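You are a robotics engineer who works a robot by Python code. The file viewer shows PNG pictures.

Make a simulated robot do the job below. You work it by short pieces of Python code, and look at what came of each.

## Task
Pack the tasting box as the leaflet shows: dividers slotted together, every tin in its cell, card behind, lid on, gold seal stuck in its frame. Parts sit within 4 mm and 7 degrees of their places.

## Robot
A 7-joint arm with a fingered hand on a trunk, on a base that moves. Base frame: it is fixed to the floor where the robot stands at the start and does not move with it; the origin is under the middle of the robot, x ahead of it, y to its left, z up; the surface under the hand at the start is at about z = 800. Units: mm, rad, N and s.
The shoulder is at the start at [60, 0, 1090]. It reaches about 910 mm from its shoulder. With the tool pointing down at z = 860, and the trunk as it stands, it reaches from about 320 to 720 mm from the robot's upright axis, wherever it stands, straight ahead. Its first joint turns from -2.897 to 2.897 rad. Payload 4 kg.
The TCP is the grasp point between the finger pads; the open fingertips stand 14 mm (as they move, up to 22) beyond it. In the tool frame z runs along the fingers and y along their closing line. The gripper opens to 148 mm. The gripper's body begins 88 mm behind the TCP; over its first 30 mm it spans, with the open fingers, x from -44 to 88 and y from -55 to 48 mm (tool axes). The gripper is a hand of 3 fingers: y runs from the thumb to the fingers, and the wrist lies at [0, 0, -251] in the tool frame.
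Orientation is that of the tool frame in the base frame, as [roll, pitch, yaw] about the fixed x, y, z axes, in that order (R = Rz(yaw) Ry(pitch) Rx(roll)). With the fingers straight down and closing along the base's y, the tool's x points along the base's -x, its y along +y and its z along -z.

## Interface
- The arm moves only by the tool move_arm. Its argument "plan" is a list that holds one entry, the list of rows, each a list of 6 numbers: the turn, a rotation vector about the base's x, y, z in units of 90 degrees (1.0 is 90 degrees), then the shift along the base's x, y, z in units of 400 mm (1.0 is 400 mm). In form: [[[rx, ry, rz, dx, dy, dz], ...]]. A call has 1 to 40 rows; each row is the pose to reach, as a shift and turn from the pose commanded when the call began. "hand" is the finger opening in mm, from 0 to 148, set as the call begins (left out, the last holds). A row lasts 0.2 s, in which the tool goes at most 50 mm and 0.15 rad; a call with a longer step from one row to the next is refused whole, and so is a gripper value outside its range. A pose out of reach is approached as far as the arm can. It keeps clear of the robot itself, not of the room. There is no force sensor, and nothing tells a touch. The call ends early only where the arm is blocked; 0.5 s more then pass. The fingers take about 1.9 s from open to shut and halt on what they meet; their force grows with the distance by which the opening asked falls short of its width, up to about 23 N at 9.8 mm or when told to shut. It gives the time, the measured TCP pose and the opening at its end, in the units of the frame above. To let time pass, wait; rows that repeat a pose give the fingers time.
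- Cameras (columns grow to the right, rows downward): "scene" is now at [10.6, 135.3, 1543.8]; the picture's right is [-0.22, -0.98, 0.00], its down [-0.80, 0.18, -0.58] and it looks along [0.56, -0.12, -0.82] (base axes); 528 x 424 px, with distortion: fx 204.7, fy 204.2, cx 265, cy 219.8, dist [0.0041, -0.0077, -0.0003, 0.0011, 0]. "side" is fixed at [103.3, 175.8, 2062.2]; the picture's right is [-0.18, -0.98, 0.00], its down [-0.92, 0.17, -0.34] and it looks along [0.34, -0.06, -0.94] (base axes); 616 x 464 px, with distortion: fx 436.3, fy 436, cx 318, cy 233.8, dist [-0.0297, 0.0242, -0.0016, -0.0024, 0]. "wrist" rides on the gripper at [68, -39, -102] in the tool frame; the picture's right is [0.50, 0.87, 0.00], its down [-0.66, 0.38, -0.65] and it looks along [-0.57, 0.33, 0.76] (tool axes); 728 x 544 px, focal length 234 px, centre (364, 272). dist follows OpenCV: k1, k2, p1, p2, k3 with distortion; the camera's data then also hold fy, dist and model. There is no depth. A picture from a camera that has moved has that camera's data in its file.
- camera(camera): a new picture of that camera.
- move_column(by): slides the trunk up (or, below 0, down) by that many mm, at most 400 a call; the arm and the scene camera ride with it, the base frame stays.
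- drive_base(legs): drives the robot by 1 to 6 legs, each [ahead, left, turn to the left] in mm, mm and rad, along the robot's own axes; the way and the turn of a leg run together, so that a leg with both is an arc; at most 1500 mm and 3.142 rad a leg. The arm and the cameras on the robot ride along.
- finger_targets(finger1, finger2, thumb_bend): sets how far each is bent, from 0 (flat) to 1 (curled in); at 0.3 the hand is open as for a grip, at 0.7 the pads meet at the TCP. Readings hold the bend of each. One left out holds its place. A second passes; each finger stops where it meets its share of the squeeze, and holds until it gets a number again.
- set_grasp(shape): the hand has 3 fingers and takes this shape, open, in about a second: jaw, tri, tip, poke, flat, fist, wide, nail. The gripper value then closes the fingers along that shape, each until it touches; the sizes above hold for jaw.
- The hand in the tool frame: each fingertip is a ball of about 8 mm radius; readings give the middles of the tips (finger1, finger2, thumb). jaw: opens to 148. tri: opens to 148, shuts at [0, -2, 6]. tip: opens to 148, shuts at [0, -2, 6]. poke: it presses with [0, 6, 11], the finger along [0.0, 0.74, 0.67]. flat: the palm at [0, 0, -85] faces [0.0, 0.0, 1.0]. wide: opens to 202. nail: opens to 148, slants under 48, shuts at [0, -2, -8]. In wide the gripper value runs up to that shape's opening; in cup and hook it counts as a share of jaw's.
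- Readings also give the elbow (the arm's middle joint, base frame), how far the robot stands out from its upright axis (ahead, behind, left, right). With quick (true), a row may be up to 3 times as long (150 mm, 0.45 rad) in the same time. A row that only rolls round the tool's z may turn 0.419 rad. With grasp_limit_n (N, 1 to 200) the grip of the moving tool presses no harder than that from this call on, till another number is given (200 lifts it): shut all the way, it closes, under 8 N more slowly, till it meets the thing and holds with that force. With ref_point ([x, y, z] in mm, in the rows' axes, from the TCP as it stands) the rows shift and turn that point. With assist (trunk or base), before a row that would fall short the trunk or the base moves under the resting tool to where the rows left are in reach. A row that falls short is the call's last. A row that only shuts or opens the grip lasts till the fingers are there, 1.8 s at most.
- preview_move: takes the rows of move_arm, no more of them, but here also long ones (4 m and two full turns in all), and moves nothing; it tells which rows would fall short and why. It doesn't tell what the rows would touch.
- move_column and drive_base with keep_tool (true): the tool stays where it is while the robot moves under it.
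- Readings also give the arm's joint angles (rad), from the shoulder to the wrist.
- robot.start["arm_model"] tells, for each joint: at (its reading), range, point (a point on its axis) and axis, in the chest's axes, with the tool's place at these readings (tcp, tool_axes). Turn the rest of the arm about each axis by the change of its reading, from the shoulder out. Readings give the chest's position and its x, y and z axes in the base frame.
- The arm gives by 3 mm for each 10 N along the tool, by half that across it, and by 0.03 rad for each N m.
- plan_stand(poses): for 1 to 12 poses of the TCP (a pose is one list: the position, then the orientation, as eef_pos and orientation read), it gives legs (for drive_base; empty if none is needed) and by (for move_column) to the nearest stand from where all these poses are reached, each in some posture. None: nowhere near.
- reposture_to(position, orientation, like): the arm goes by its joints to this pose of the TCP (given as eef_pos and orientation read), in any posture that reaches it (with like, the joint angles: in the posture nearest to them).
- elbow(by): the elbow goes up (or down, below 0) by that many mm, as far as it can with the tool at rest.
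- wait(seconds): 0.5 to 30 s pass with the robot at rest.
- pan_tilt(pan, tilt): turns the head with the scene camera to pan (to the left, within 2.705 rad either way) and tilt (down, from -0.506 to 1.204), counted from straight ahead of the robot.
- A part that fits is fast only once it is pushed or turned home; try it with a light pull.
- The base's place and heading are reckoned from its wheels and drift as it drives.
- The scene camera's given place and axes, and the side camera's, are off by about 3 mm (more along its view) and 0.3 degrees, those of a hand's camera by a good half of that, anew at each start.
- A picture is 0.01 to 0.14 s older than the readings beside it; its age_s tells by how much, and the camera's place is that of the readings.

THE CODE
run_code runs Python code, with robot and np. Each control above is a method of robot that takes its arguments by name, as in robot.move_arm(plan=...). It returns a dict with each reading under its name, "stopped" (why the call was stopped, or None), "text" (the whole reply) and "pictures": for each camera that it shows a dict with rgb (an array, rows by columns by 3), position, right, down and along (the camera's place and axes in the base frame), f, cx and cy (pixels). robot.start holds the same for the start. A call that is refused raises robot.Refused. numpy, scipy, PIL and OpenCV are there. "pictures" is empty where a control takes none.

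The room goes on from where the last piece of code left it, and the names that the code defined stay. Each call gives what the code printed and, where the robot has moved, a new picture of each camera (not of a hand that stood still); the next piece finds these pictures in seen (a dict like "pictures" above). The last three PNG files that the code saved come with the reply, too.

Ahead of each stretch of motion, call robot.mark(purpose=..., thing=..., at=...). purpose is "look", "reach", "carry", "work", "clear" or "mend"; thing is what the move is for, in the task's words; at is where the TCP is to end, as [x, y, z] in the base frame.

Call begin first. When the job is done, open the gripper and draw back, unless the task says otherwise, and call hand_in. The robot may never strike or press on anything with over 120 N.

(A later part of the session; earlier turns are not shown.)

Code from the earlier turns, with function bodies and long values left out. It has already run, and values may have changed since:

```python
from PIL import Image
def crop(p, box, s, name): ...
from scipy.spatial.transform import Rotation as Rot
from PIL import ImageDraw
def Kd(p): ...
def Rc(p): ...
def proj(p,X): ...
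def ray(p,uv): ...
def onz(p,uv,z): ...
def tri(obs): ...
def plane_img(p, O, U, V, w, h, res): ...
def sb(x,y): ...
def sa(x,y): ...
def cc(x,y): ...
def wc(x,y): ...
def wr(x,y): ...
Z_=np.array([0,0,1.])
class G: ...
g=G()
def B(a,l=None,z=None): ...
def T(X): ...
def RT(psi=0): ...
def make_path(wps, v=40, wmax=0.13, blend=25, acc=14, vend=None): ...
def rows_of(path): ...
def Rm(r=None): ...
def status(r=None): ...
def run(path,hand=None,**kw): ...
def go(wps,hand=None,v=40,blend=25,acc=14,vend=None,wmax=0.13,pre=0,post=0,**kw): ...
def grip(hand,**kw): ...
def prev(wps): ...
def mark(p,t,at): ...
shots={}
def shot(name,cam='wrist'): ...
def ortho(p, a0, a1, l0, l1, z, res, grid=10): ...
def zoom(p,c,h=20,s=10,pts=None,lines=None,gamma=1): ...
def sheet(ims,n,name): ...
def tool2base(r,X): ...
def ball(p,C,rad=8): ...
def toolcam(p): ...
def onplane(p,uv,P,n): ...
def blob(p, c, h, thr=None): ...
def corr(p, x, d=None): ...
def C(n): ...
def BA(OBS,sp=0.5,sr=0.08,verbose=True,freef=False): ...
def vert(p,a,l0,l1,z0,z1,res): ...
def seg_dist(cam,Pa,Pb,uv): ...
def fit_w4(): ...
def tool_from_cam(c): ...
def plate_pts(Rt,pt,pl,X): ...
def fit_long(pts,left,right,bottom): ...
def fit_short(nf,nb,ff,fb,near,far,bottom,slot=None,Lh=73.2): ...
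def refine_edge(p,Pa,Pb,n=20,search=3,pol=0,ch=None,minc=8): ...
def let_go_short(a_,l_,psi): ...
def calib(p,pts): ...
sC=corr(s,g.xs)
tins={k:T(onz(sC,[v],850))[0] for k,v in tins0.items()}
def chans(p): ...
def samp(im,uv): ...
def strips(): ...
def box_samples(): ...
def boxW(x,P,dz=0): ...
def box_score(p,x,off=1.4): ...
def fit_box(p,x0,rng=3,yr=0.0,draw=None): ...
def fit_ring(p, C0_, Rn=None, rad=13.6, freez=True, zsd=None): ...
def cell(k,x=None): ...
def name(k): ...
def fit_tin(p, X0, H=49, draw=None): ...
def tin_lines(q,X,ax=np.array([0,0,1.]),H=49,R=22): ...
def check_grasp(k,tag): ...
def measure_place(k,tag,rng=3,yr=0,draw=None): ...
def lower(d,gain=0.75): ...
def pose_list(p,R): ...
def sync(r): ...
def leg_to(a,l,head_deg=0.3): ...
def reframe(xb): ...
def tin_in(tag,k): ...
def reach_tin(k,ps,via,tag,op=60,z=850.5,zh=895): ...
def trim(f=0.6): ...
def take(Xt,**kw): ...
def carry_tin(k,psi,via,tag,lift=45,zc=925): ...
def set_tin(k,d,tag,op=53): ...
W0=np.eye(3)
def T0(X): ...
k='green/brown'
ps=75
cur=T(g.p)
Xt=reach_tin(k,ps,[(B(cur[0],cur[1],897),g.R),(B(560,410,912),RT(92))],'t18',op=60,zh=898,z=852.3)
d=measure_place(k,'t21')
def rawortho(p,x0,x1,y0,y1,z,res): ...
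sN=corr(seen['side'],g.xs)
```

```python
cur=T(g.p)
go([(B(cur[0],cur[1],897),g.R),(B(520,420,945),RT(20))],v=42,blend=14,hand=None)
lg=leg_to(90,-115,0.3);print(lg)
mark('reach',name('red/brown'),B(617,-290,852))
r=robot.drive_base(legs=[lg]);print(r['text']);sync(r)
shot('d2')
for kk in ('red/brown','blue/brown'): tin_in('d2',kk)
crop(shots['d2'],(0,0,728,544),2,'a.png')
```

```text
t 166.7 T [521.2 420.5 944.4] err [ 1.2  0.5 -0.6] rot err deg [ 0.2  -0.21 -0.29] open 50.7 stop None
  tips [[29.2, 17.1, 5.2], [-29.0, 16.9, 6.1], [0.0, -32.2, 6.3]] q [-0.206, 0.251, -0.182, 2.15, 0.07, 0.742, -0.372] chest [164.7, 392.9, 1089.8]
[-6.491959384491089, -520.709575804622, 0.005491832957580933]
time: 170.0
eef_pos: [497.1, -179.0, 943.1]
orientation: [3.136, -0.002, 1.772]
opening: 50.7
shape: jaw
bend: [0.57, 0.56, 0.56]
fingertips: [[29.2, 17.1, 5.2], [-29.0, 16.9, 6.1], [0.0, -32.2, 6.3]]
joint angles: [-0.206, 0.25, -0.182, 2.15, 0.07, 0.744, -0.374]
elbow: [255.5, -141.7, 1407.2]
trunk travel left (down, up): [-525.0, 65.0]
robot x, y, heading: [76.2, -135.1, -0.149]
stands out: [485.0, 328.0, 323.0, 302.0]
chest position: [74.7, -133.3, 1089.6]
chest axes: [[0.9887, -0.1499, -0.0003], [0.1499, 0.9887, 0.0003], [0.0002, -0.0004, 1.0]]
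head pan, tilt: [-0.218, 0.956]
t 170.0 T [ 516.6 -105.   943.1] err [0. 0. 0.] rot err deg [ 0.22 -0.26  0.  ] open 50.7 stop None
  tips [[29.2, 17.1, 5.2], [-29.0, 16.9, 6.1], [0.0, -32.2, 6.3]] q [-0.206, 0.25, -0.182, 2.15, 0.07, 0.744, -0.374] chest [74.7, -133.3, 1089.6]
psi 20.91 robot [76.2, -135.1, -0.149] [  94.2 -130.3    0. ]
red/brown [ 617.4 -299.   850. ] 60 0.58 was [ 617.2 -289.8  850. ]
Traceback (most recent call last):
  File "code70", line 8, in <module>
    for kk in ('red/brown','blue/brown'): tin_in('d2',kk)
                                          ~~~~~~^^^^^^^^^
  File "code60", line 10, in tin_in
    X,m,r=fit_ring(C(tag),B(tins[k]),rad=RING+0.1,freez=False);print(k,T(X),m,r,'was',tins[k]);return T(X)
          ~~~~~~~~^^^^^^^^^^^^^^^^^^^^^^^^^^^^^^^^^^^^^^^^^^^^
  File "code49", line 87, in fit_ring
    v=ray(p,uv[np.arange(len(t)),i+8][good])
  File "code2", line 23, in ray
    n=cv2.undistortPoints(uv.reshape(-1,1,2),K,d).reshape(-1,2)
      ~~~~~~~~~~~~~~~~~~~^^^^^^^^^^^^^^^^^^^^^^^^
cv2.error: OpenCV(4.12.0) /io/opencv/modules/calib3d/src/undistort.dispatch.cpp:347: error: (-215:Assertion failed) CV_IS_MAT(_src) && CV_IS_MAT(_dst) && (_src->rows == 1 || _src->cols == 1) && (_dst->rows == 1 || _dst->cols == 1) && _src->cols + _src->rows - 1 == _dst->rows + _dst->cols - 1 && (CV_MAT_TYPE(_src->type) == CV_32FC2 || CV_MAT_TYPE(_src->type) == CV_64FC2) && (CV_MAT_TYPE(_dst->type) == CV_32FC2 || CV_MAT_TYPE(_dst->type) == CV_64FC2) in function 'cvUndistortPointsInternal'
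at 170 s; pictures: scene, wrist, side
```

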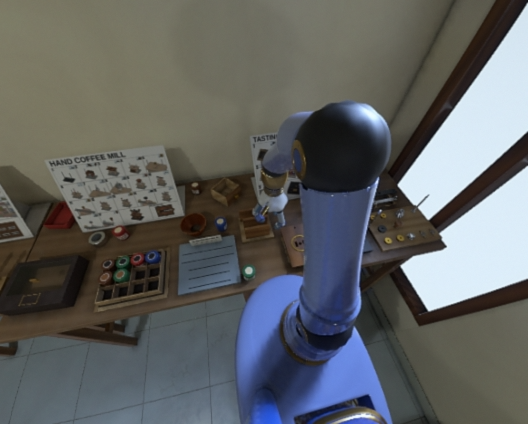

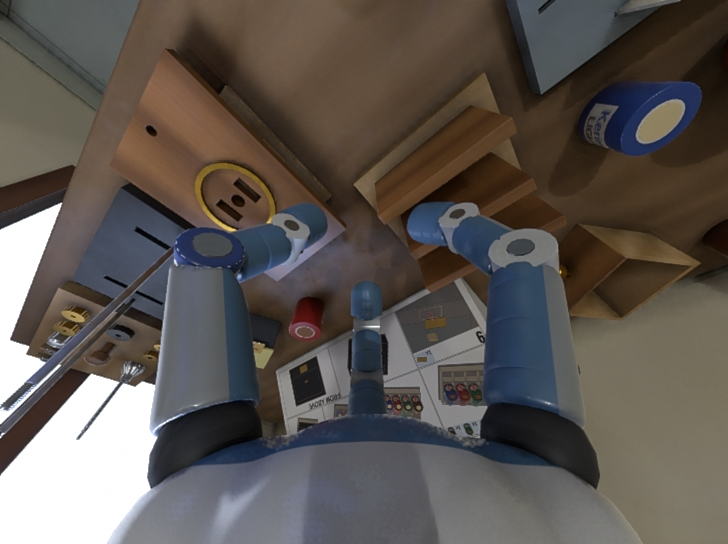

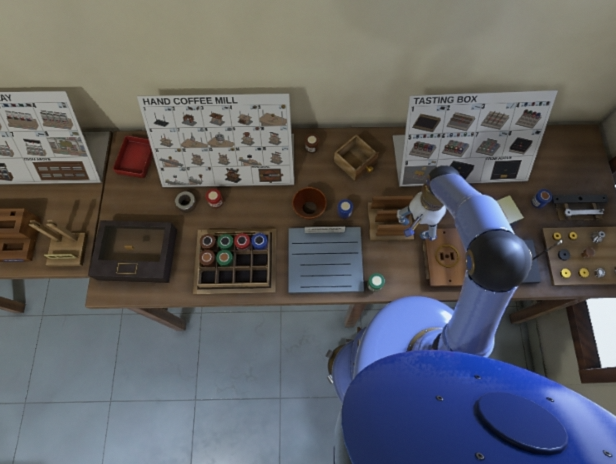

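```python
def find_tin(c,guess,rng=18,z=850.5):
    im=chans(c);t=np.linspace(0,2*np.pi,48,endpoint=False);D=np.c_[np.cos(t),np.sin(t),0*t];X=B(guess[0],guess[1],z)
    def sc_(X):
        a=samp(im,np.nan_to_num(proj(c,X+D*12.6))).min(1);b=samp(im,np.nan_to_num(proj(c,X+D*15.6))).min(1)
        return np.clip(a-b,-10,50).sum()
    X=max((X+[i,j,0] for i in np.arange(-rng,rng+.1,2) for j in np.arange(-rng,rng+.1,2)),key=sc_)
    X,m,r=fit_ring(c,X,rad=13.7,freez=False);print(guess,'->',T(X),m,r);return X
def reframe_pts(meas,nom):
    m=((np.array(meas)-g.O)@g.W)[:,:2];n=np.array(nom)[:,:2];mc,nc=m.mean(0),n.mean(0)
    a,b=n-nc,m-mc;ang=np.arctan2((a[:,0]*b[:,1]-a[:,1]*b[:,0]).sum(),(a*b).sum())
    cW=B(mc[0],mc[1],0);g.W=g.W@Rot.from_euler('z',ang).as_matrix();g.O=cW-g.W@np.r_[nc,0]
    print('turn',round(np.degrees(ang),2),'shift',np.round(mc-nc,1),'resid',np.round(T(np.array(meas))[:,:2]-n,1),'robot at',T(np.r_[g.last['robot x, y, heading'][:2],0]),'tool',T(g.p))
c=C('d2')
m=[find_tin(c,tins[kk]) for kk in ('blue/white','red/brown')]
reframe_pts(m,[tins['blue/white'],tins['red/brown']])
# the leaflet, straightened, from the views I have
def leaflet(c,res=0.3):
    return Image.fromarray(plane_img(c,B(853,-118,1069),-g.W[:,1],-(g.W[:,0]*0.497+Z_*0.868),430,310,res))
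leaflet(c).save('a.png')
```

```text
[609.   98.3 850. ] -> [608.   88.1 850.5] 72 0.17
[ 617.2 -289.8  850. ] -> [ 617.  -298.1  850.5] 62 0.57
turn 0.11 shift [-0.6 -9.3] resid [[ 0.  -0.9]
 [ 0.   0.9]] robot at [  94.7 -120.     0. ] tool [517.2 -95.5 943.1]
at 170 s; pictures: a.png
```

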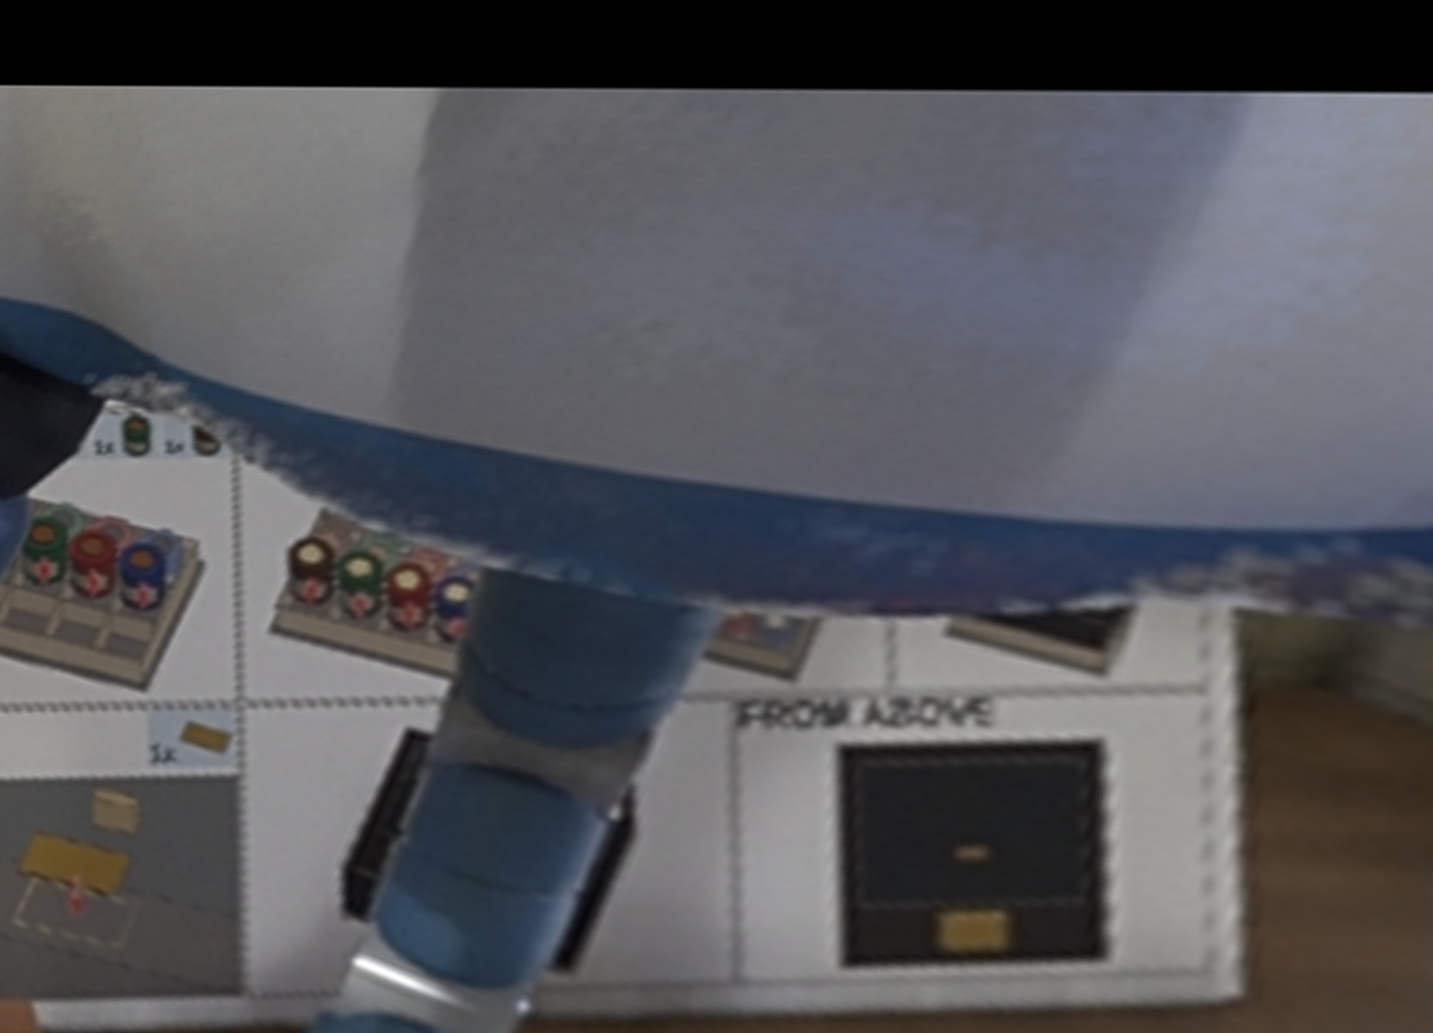

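```python
k='red/brown';ps=20;tins[k]=np.array([617.2,-289.3,850])
Xt=reach_tin(k,ps,[(B(600,-255,935),RT(20))],'t22',op=58,zh=905,z=852.3)
crop(shots['t22'],(0,0,728,544),2,'a.png')
```

```text
t 173.2 T [ 619.1 -290.1  853.3] err [ 1.9 -0.8  1. ] rot err deg [ 0.29 -0.3  -0.18] open 58.8 stop None
  tips [[32.6, 19.1, 5.1], [-31.9, 19.0, 6.3], [0.3, -36.6, 5.8]] q [0.239, 0.731, -0.183, 1.677, 0.192, 0.749, -0.853] chest [74.6, -131.0, 1090.4]
tin top in tool frame [-1.5  2.3  3. ] 72 0.12 table [ 618.3 -289.4  850.7]
at 173 s; pictures: scene, wrist, side, a.png
```

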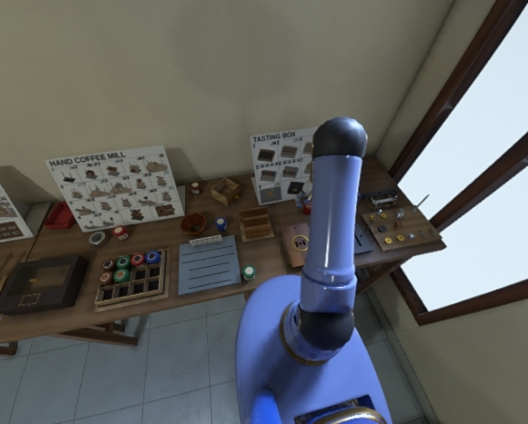

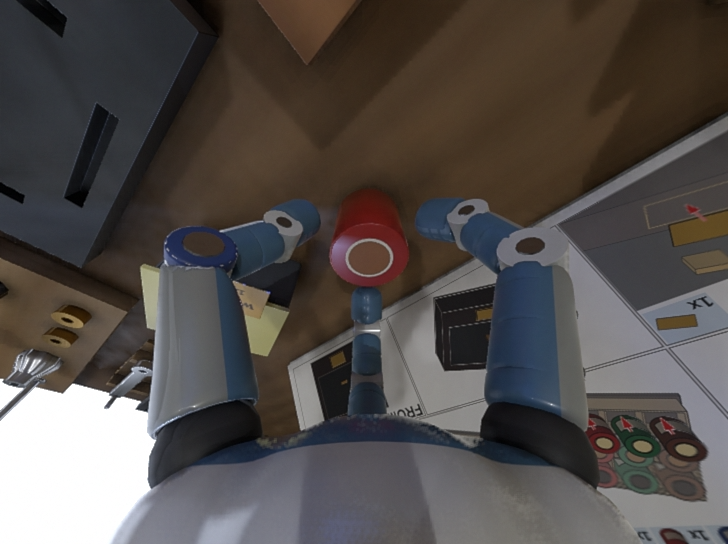

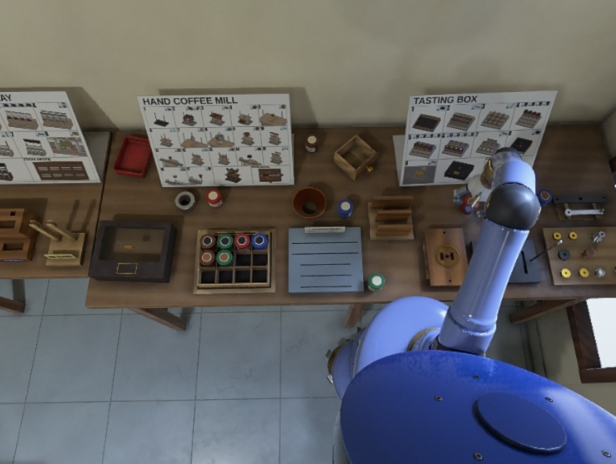

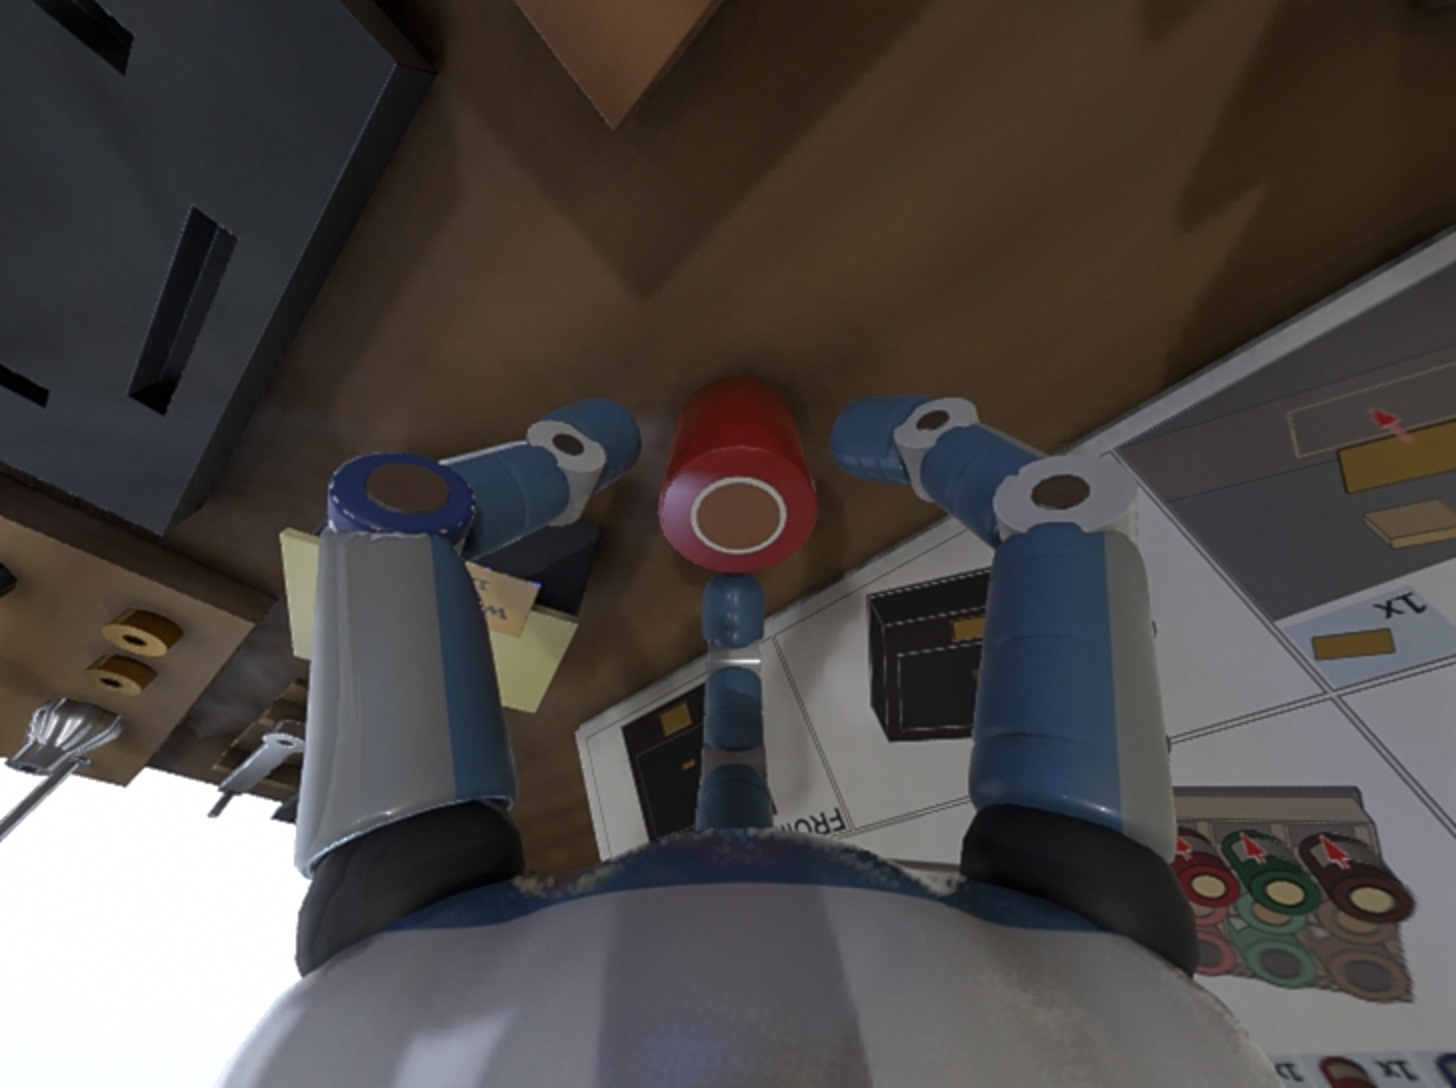

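```python
def take(Xt,zt=0.6,**kw):
    d=g.R.apply([Xt[0]*0.85,Xt[1]*0.85,Xt[2]-zt])
    if np.linalg.norm(d[:2])>1.6 or abs(d[2])>1.2: run([(g.p+d,g.R)]*4,hand=0,**kw)
    else: grip(0,**kw)
def carry_tin(k,psi,via,tag,lift=45,zc=925,rng=3,yr=0):
    ce=cell(k)
    mark('carry',name(k),B(ce[0],ce[1],856))
    wp=[(g.p+[0,0,lift],g.R)]+via+[(B(ce[0],ce[1],zc-8),RT(psi)),(B(ce[0],ce[1],892.5),RT(psi))]
    go(wp,v=44,blend=16,acc=8,vend=5)
    return measure_place(k,tag,draw='a.png',rng=rng,yr=yr)
g.p=g.p+[0,0,1.8]
take(Xt)
d=carry_tin(k,105,[(B(612,-280,962),RT(22)),(B(560,40,960),RT(60)),(B(465,370,940),RT(101))],'t23',zc=934,rng=6,yr=0.5)
```

```text
t 174.4 T [ 620.1 -291.1  852.8] err [ 0.7 -1.3  1.1] rot err deg [ 0.29 -0.3  -0.18] open 42.0 stop None
  tips [[25.0, 13.9, 5.9], [-24.5, 14.2, 6.3], [-0.6, -28.3, 6.0]] q [0.239, 0.742, -0.182, 1.667, 0.194, 0.75, -0.852] chest [74.5, -131.0, 1090.3]
t 180.3 T [449.8 404.5 891.5] err [ 0.3 -1.1 -1. ] rot err deg [ 0.39  0.22 -0.14] open 41.8 stop None
  tips [[23.7, 14.1, 4.8], [-23.2, 13.1, 4.9], [-0.3, -27.4, 5.6]] q [-0.901, 0.96, 0.269, 1.1, -0.236, 1.108, -0.654] chest [74.6, -132.0, 1088.9]
box [450.62 430.47 835.32   0.52] n 118 84 rms 0.22
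tin in tool [ 1.25 -0.49 -0.11] 72 0.12 by tips [ 0.5 -0.2] top [447.8 405.8 890.4] cell [450.8 404.8 835.3] shift [  3.3  -1.2 -36. ]
at 180 s; pictures: scene, wrist, side, a.png
```

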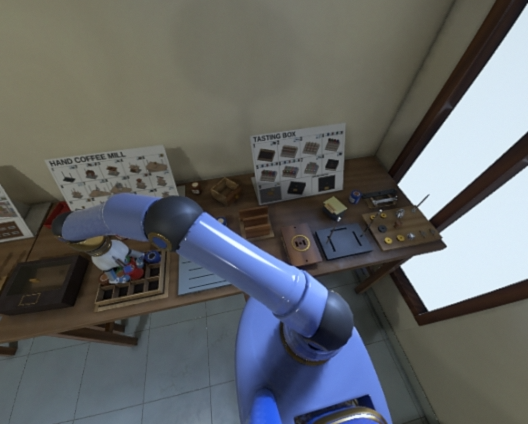

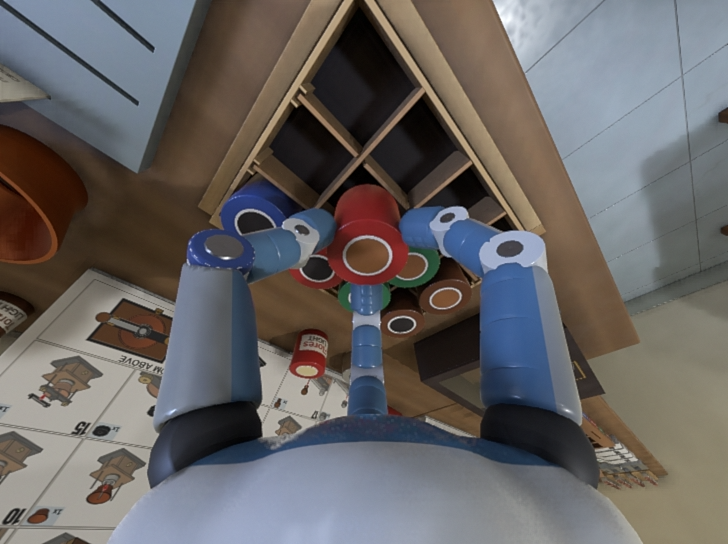

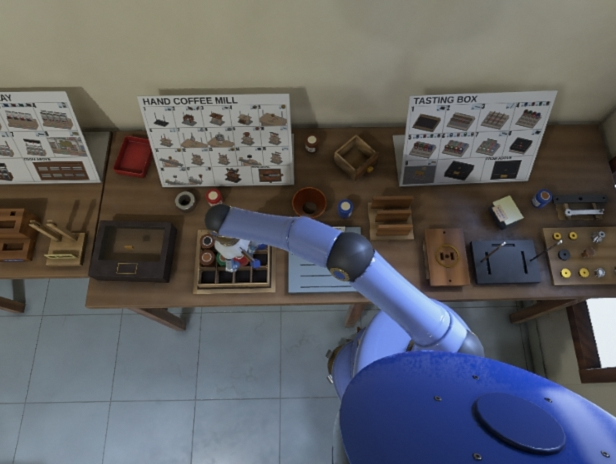

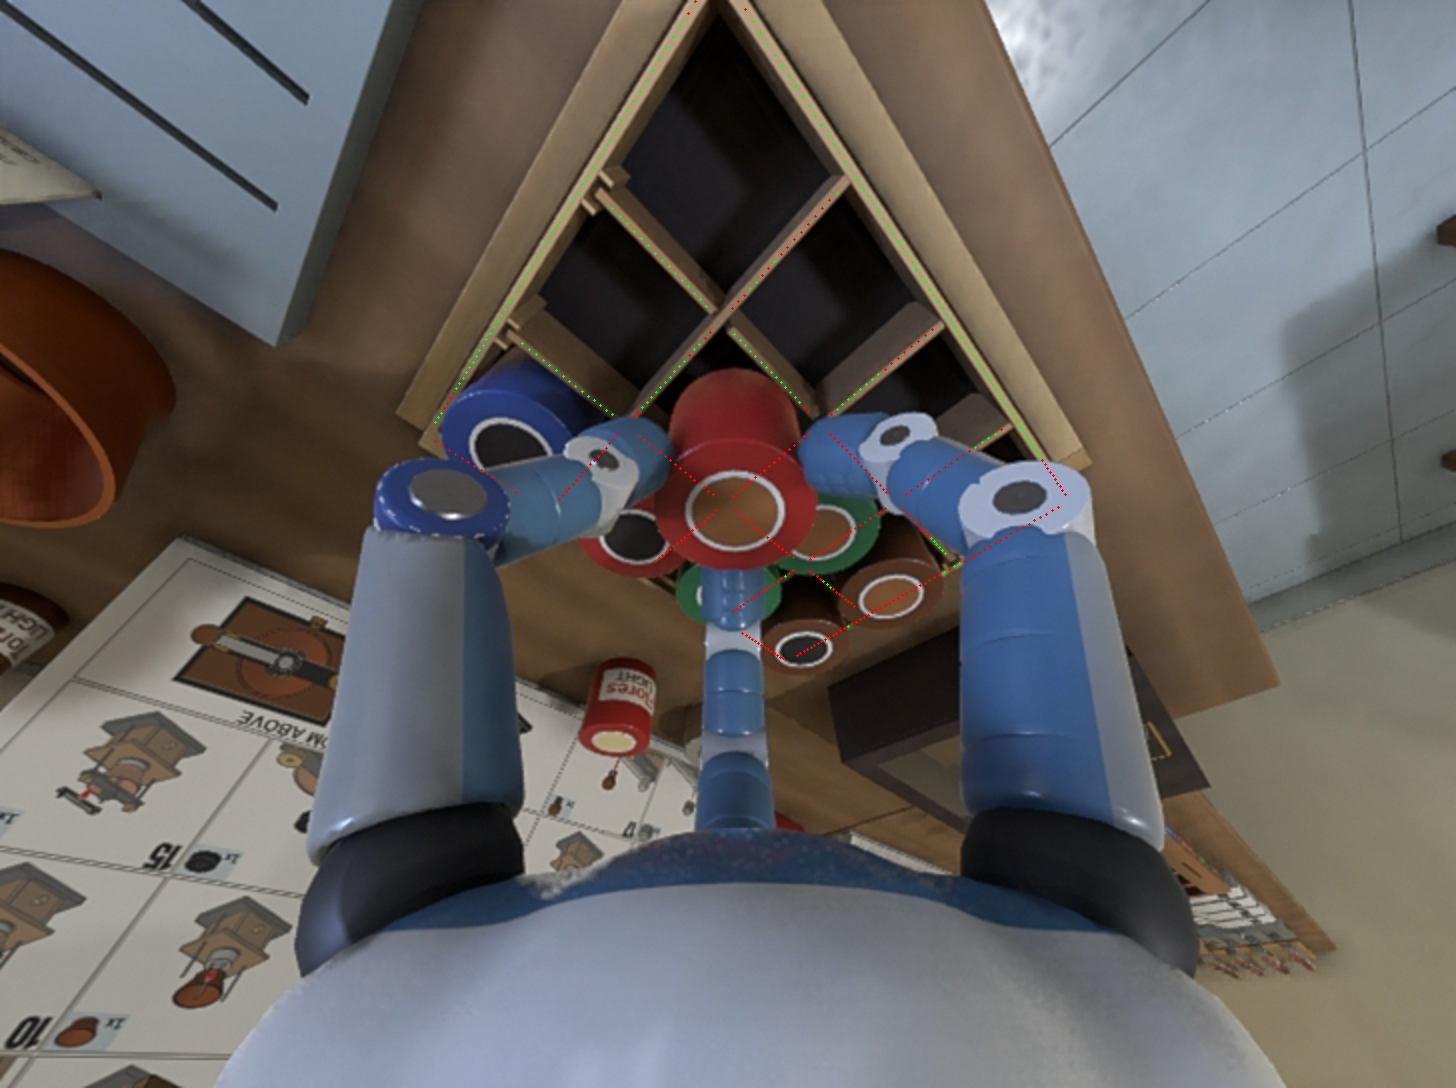

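```python
ok=set_tin(k,d,'t24',op=51)
if ok:
    k='blue/brown';cur=T(g.p)
    mark('reach',name(k),B(635.6,-523,852))
    wp=[(B(cur[0],cur[1],897),g.R),(B(475,340,935),RT(98)),(B(580,20,945),RT(55)),(B(615,-335,940),RT(-12))]
    prev(wp+[(B(635,-523,920),RT(-20)),(B(635,-523,852),RT(-20))])
    go(wp,v=45,blend=20)
    shot('s1');crop(shots['s1'],(0,0,728,544),2,'a.png')
```

```text
t 182.0 T [452.  405.8 856.6] err [-0.3  1.1  1.1] rot err deg [ 0.34  0.21 -0.14] open 41.7 stop None
  tips [[23.7, 14.1, 4.8], [-23.2, 13.1, 4.9], [-0.3, -27.4, 5.6]] q [-0.902, 1.018, 0.262, 1.101, -0.248, 1.049, -0.653] chest [74.3, -132.3, 1089.0]
box [449.98 429.53 835.79   0.56] n 111 71 rms 0.16
tin in tool [ 1.26 -0.51 -0.32] 72 0.12 by tips [ 0.5 -0.2] top [449.6 405.  856.5] cell [450.2 403.8 835.8] shift [ 0.9 -1.4 -1.6]
t 183.1 T [452.  405.7 855.2] err [-0.3  1.  -0.3] rot err deg [ 0.39  0.22 -0.14] open 49.7 stop None
  tips [[27.1, 16.8, 5.0], [-27.7, 16.0, 6.3], [0.0, -31.9, 5.7]] q [-0.902, 1.019, 0.26, 1.103, -0.248, 1.044, -0.653] chest [74.6, -132.0, 1088.8]
every row is in reach
fingertips at the last pose, as now bent (base frame): [[571.0, -604.0, 848.0], [545.0, -653.0, 845.0], [516.0, -605.0, 845.0]]
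t 188.3 T [ 616.8 -336.7  939. ] err [ 1.8 -1.7 -1. ] rot err deg [-0.01 -0.33 -0.03] open 52.0 stop None
  tips [[29.0, 17.1, 5.3], [-28.8, 17.2, 5.6], [-1.0, -33.1, 6.5]] q [0.229, 0.641, -0.33, 1.555, 0.239, 0.981, -0.408] chest [74.8, -132.1, 1089.3]
at 188 s; pictures: scene, wrist, side, a.png
```

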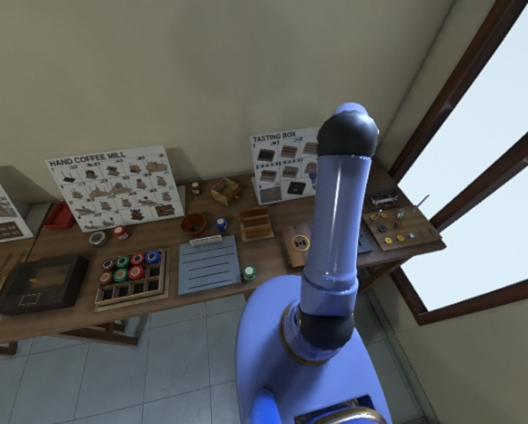

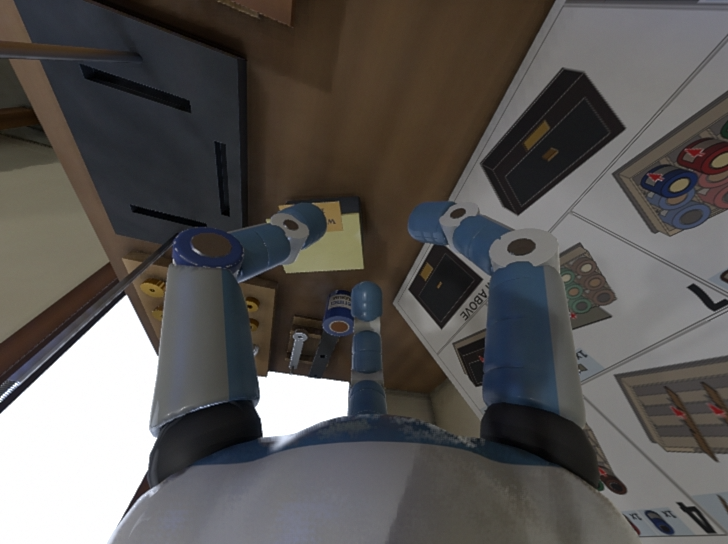

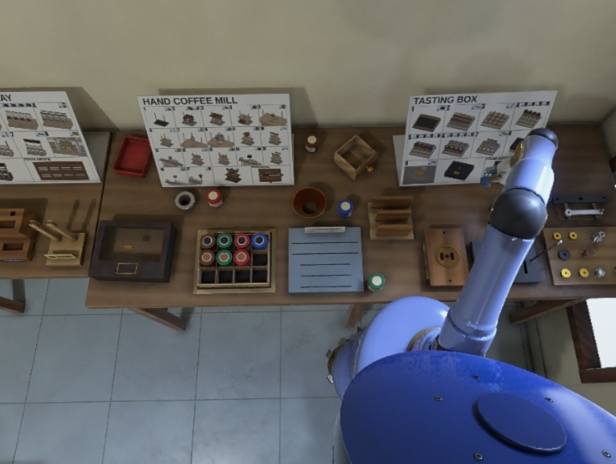

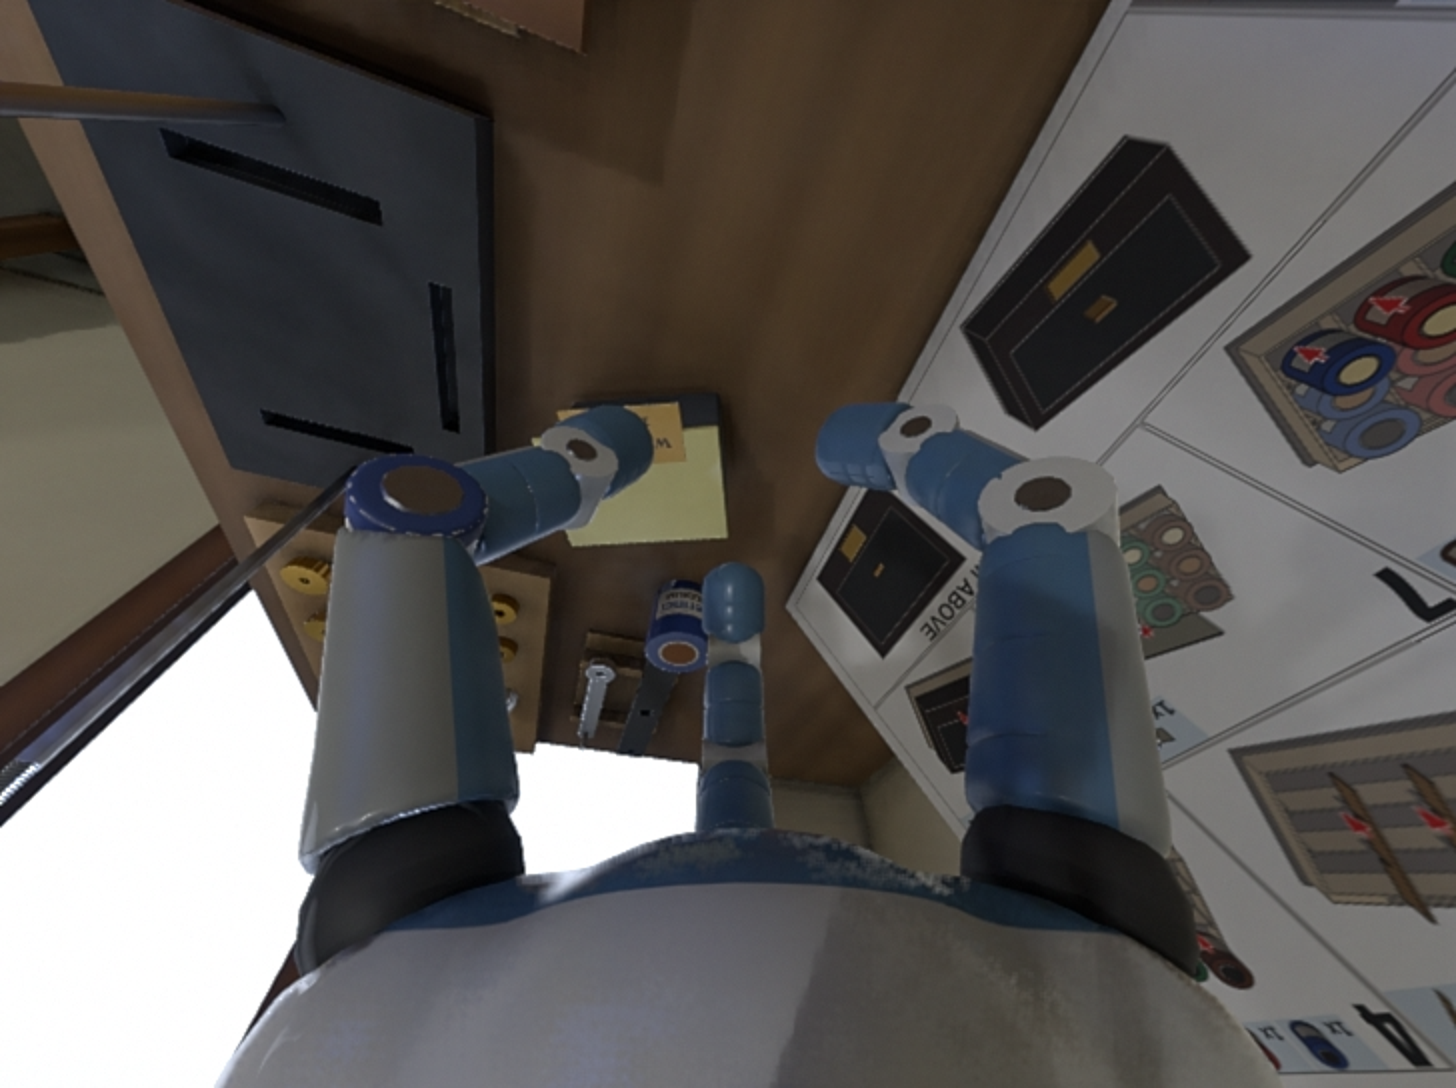

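```python
def freeze(n):
    # keep a picture in table coordinates (independent of later frame changes)
    c=C(n);q={k:v for k,v in c.items() if k not in ('raw','ch')}
    q['position']=(c['position']-g.O)@g.W
    for k_ in ('right','down','along'): q[k_]=c[k_]@g.W
    FZ[n]=q;return q
FZ={}
for n in ('s1','t22','d2'): freeze(n)
def fz0(c):
    q={k:v for k,v in c.items() if k not in ('raw','ch')}
    for k_ in ('position','right','down','along'): q[k_]=c[k_]@W0
    return q
for n in ('w0','t1','t5','w5','w15','w23','w27','w29','t2','t6'): FZ[n]=fz0(C(n))
FZ['side']=fz0(sC)
X=find_tin(C('s1'),tins['blue/brown'],rng=8)
sheet([zoom(shots['s1'],(312,232),55,5,gamma=0.8),zoom(shots['t22'],(250,315),55,5,gamma=0.8),zoom(shots['w0'],(45,130),55,5,gamma=0.8),zoom(shots['s1'],(320,340),55,5,gamma=0.6),zoom(shots['t5'],(270,400),55,5,gamma=0.8),zoom(shots['t1'],(115,420),55,5,gamma=0.8)],3,'a.png')
```

```text
[ 635.6 -523.1  850. ] -> [ 639.8 -521.9  850.5] 45 0.46
at 188 s; pictures: a.png
```

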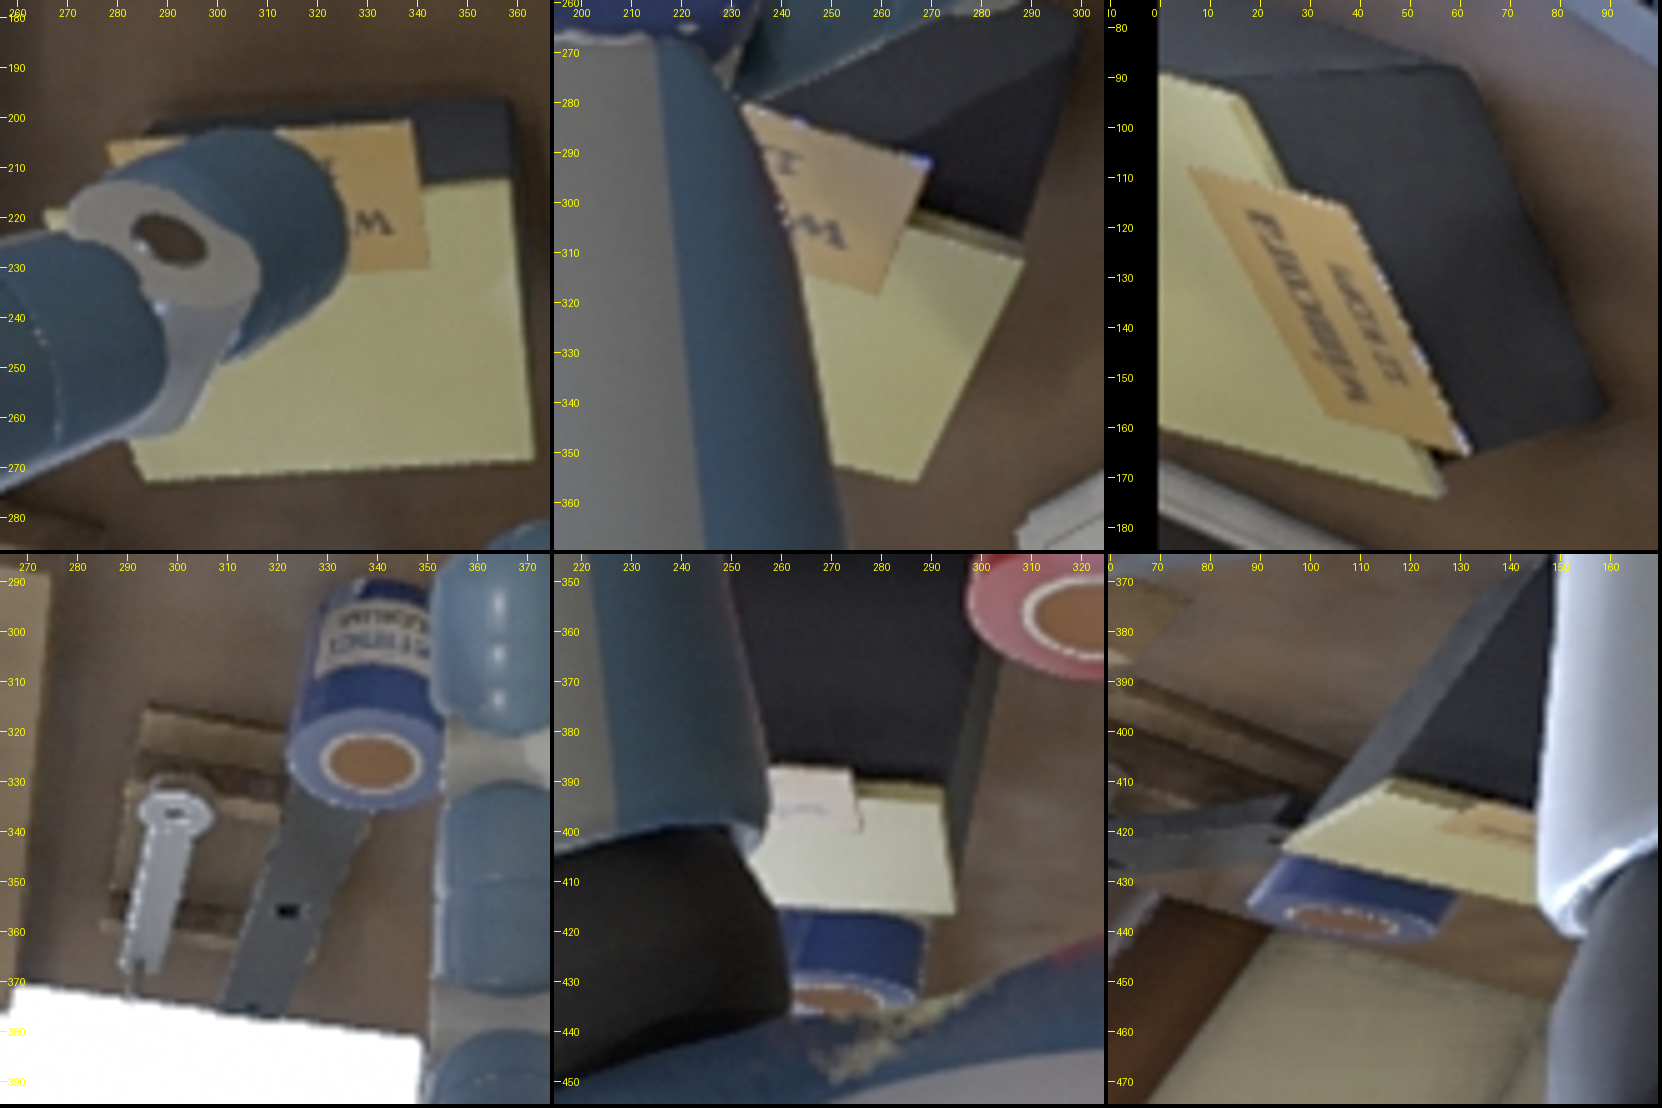

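```python
S={'seal out W':{'s1':(338.6,200.3),'t22':(270.3,291.3),'w0':(61.7,165.7),'t5':(274,387.3)},'seal out E':{'s1':(277.8,204.8),'w0':(37.7,115.7)},
'seal in W':{'s1':(342.7,230),'t22':(259.5,318.3),'w0':(33.7,157.5),'t5':(276,400)},'seal in E':{'w0':(5.7,107.7),'t1':(125.5,420)},
'liner BL':{'s1':(358.5,212.3),'t22':(288.7,311.7),'w0':(56,174),'t5':(292,393.5)},'liner FL':{'s1':(265.3,218.3),'w0':(15,94),'t1':(114.5,411.7)},
'liner BR':{'s1':(363.3,268.2),'t22':(267,355.7),'t5':(295,416.5)},'liner FR':{'s1':(285.8,272.7),'t1':(94,423.5)},
'block foot BL':{'s1':(358.5,196.5),'w0':(90,156)},'block foot FL':{'s1':(286,201),'w0':(61,87.5)},
'bar hole':{'s1':(322,356),'side':sa(1002,591)},'crank eye':{'s1':(300,336.5),'side':sa(943,661)},'tin':{'s1':(338.8,326.3),'side':sa(826,576),'t1':(106.5,438)}}
SP={}
for k_,o in S.items():
    X,r=tri([(FZ[n],uv) for n,uv in o.items()]);SP[k_]=X;print(k_,np.round(X,1),np.abs(r).max())
zb_=SP['bar hole'][2];print('bar left end',np.round(onz(FZ['side'],[sa(866,574),sa(868,613)],zb_),1))
```

```text
seal out W [ 594.7 -345.1  859.5] 1.7
seal out E [ 548.8 -366.1  856. ] 0.4
seal in W [ 604.4 -370.5  859.9] 2.0
seal in E [ 556.7 -386.2  860.8] 0.6
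liner BL [ 613.2 -351.2  858.9] 2.0
liner FL [ 539.  -381.7  857.6] 1.4
liner BR [ 636. -407.  860.] 1.4
liner FR [ 562.7 -439.7  858.3] 1.0
block foot BL [ 618.1 -363.8  794. ] 0.1
block foot FL [ 543.8 -392.2  796.2] 0.3
bar hole [ 637.9 -650.3  823.9] 0.9
crank eye [ 592.1 -604.4  821.4] 1.3
tin [ 638.5 -524.2  848.8] 1.4
bar left end [[ 648.8 -564.4  823.9]
 [ 621.8 -560.2  823.9]]
at 188 s; pictures: none, as the robot has not moved
```

```python
tins[k]=np.array([638.2,-521.8,850])
Xt=reach_tin(k,5,[(B(634,-495,930),RT(3))],'t25',op=60,zh=900,z=852.3)
```

```text
t 191.3 T [ 637.  -522.3  850.3] err [-1.2 -0.5 -2. ] rot err deg [ 0.31 -0.24 -0.25] open 61.0 stop None
  tips [[33.1, 19.0, 6.5], [-32.6, 18.5, 5.7], [-0.5, -38.0, 5.9]] q [0.623, 1.148, -0.222, 0.841, 0.225, 1.168, -0.876] chest [74.7, -132.3, 1089.3]
tin top in tool frame [0.3 1.8 0.3] 72 0.12 table [ 637.8 -522.8  849.7]
at 191 s; pictures: scene, wrist, side
```

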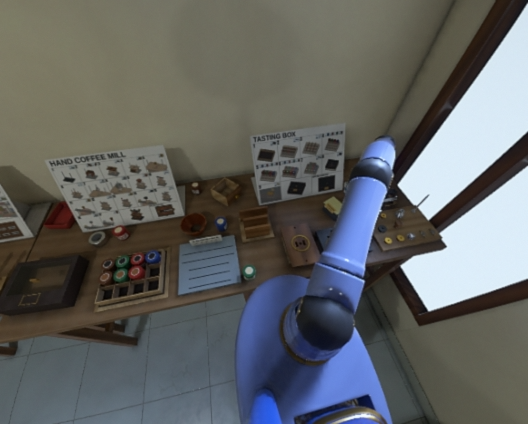

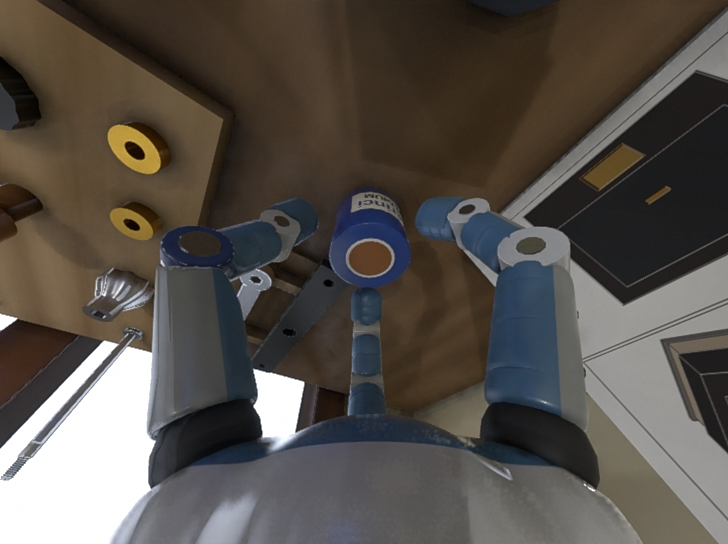

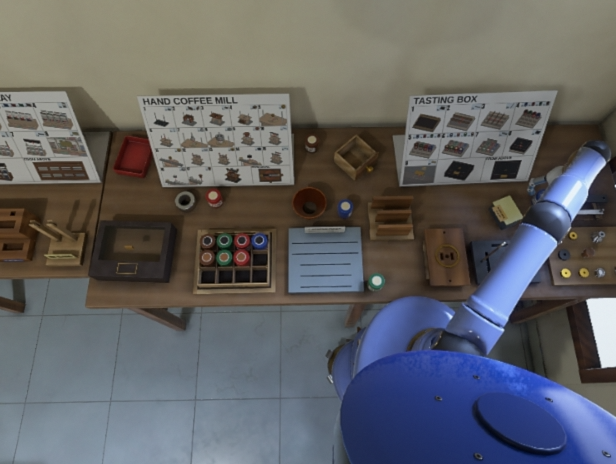

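```python
take(Xt)
d=carry_tin(k,105,[(B(634,-510,940),RT(6)),(B(618,-260,962),RT(25)),(B(570,30,960),RT(62)),(B(465,325,940),RT(101))],'t26',zc=934,rng=4)
if g.ok and np.abs(d[:2]).max()<5: set_tin(k,d,'t27',op=51)
```

```text
t 192.8 T [ 636.9 -522.4  850.4] err [-1.3 -0.6 -1.9] rot err deg [ 0.19 -0.25 -0.25] open 41.6 stop None
  tips [[25.2, 14.8, 5.0], [-24.3, 14.5, 5.6], [0.4, -27.3, 4.5]] q [0.623, 1.148, -0.222, 0.843, 0.225, 1.168, -0.876] chest [74.7, -132.3, 1089.2]
t 199.3 T [448.6 356.3 892. ] err [-1.2  0.5 -0.5] rot err deg [ 0.24  0.12 -0.14] open 41.7 stop None
  tips [[24.6, 14.7, 5.2], [-24.3, 14.5, 5.6], [0.1, -26.0, 4.8]] q [-0.824, 0.831, 0.281, 1.358, -0.244, 0.984, -0.665] chest [73.8, -131.7, 1090.7]
box [450.1  429.27 836.22   0.47] n 68 40 rms 0.17
tin in tool [0.86 1.55 0.19] 72 0.14 by tips [0.2 1.7] top [447.  358.3 891.9] cell [450.7 353.8 836.2] shift [  3.8  -4.6 -36.6]
t 201.0 T [453.  350.8 856.6] err [-0.2 -0.8  1.7] rot err deg [ 0.42  0.11 -0.2 ] open 40.8 stop None
  tips [[25.0, 15.0, 5.0], [-23.3, 14.4, 4.8], [0.1, -26.0, 4.8]] q [-0.819, 0.881, 0.271, 1.386, -0.26, 0.904, -0.663] chest [73.5, -132.0, 1090.8]
box [449.38 429.23 834.17   0.52] n 91 31 rms 0.12
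tin in tool [ 0.96  1.49 -0.28] 72 0.13 by tips [1.  1.5] top [449.4 352.9 854.6] cell [450.1 353.7 834.2] shift [ 0.7  0.7 -1.4]
t 202.2 T [453.1 350.  853.7] err [-0.1 -1.6 -1.2] rot err deg [ 0.25  0.07 -0.14] open 50.2 stop None
  tips [[27.5, 16.4, 6.8], [-27.9, 17.2, 6.1], [0.0, -31.1, 5.4]] q [-0.819, 0.883, 0.269, 1.389, -0.26, 0.901, -0.663] chest [73.8, -131.7, 1090.7]
at 202 s; pictures: scene, wrist, side, a.png
```

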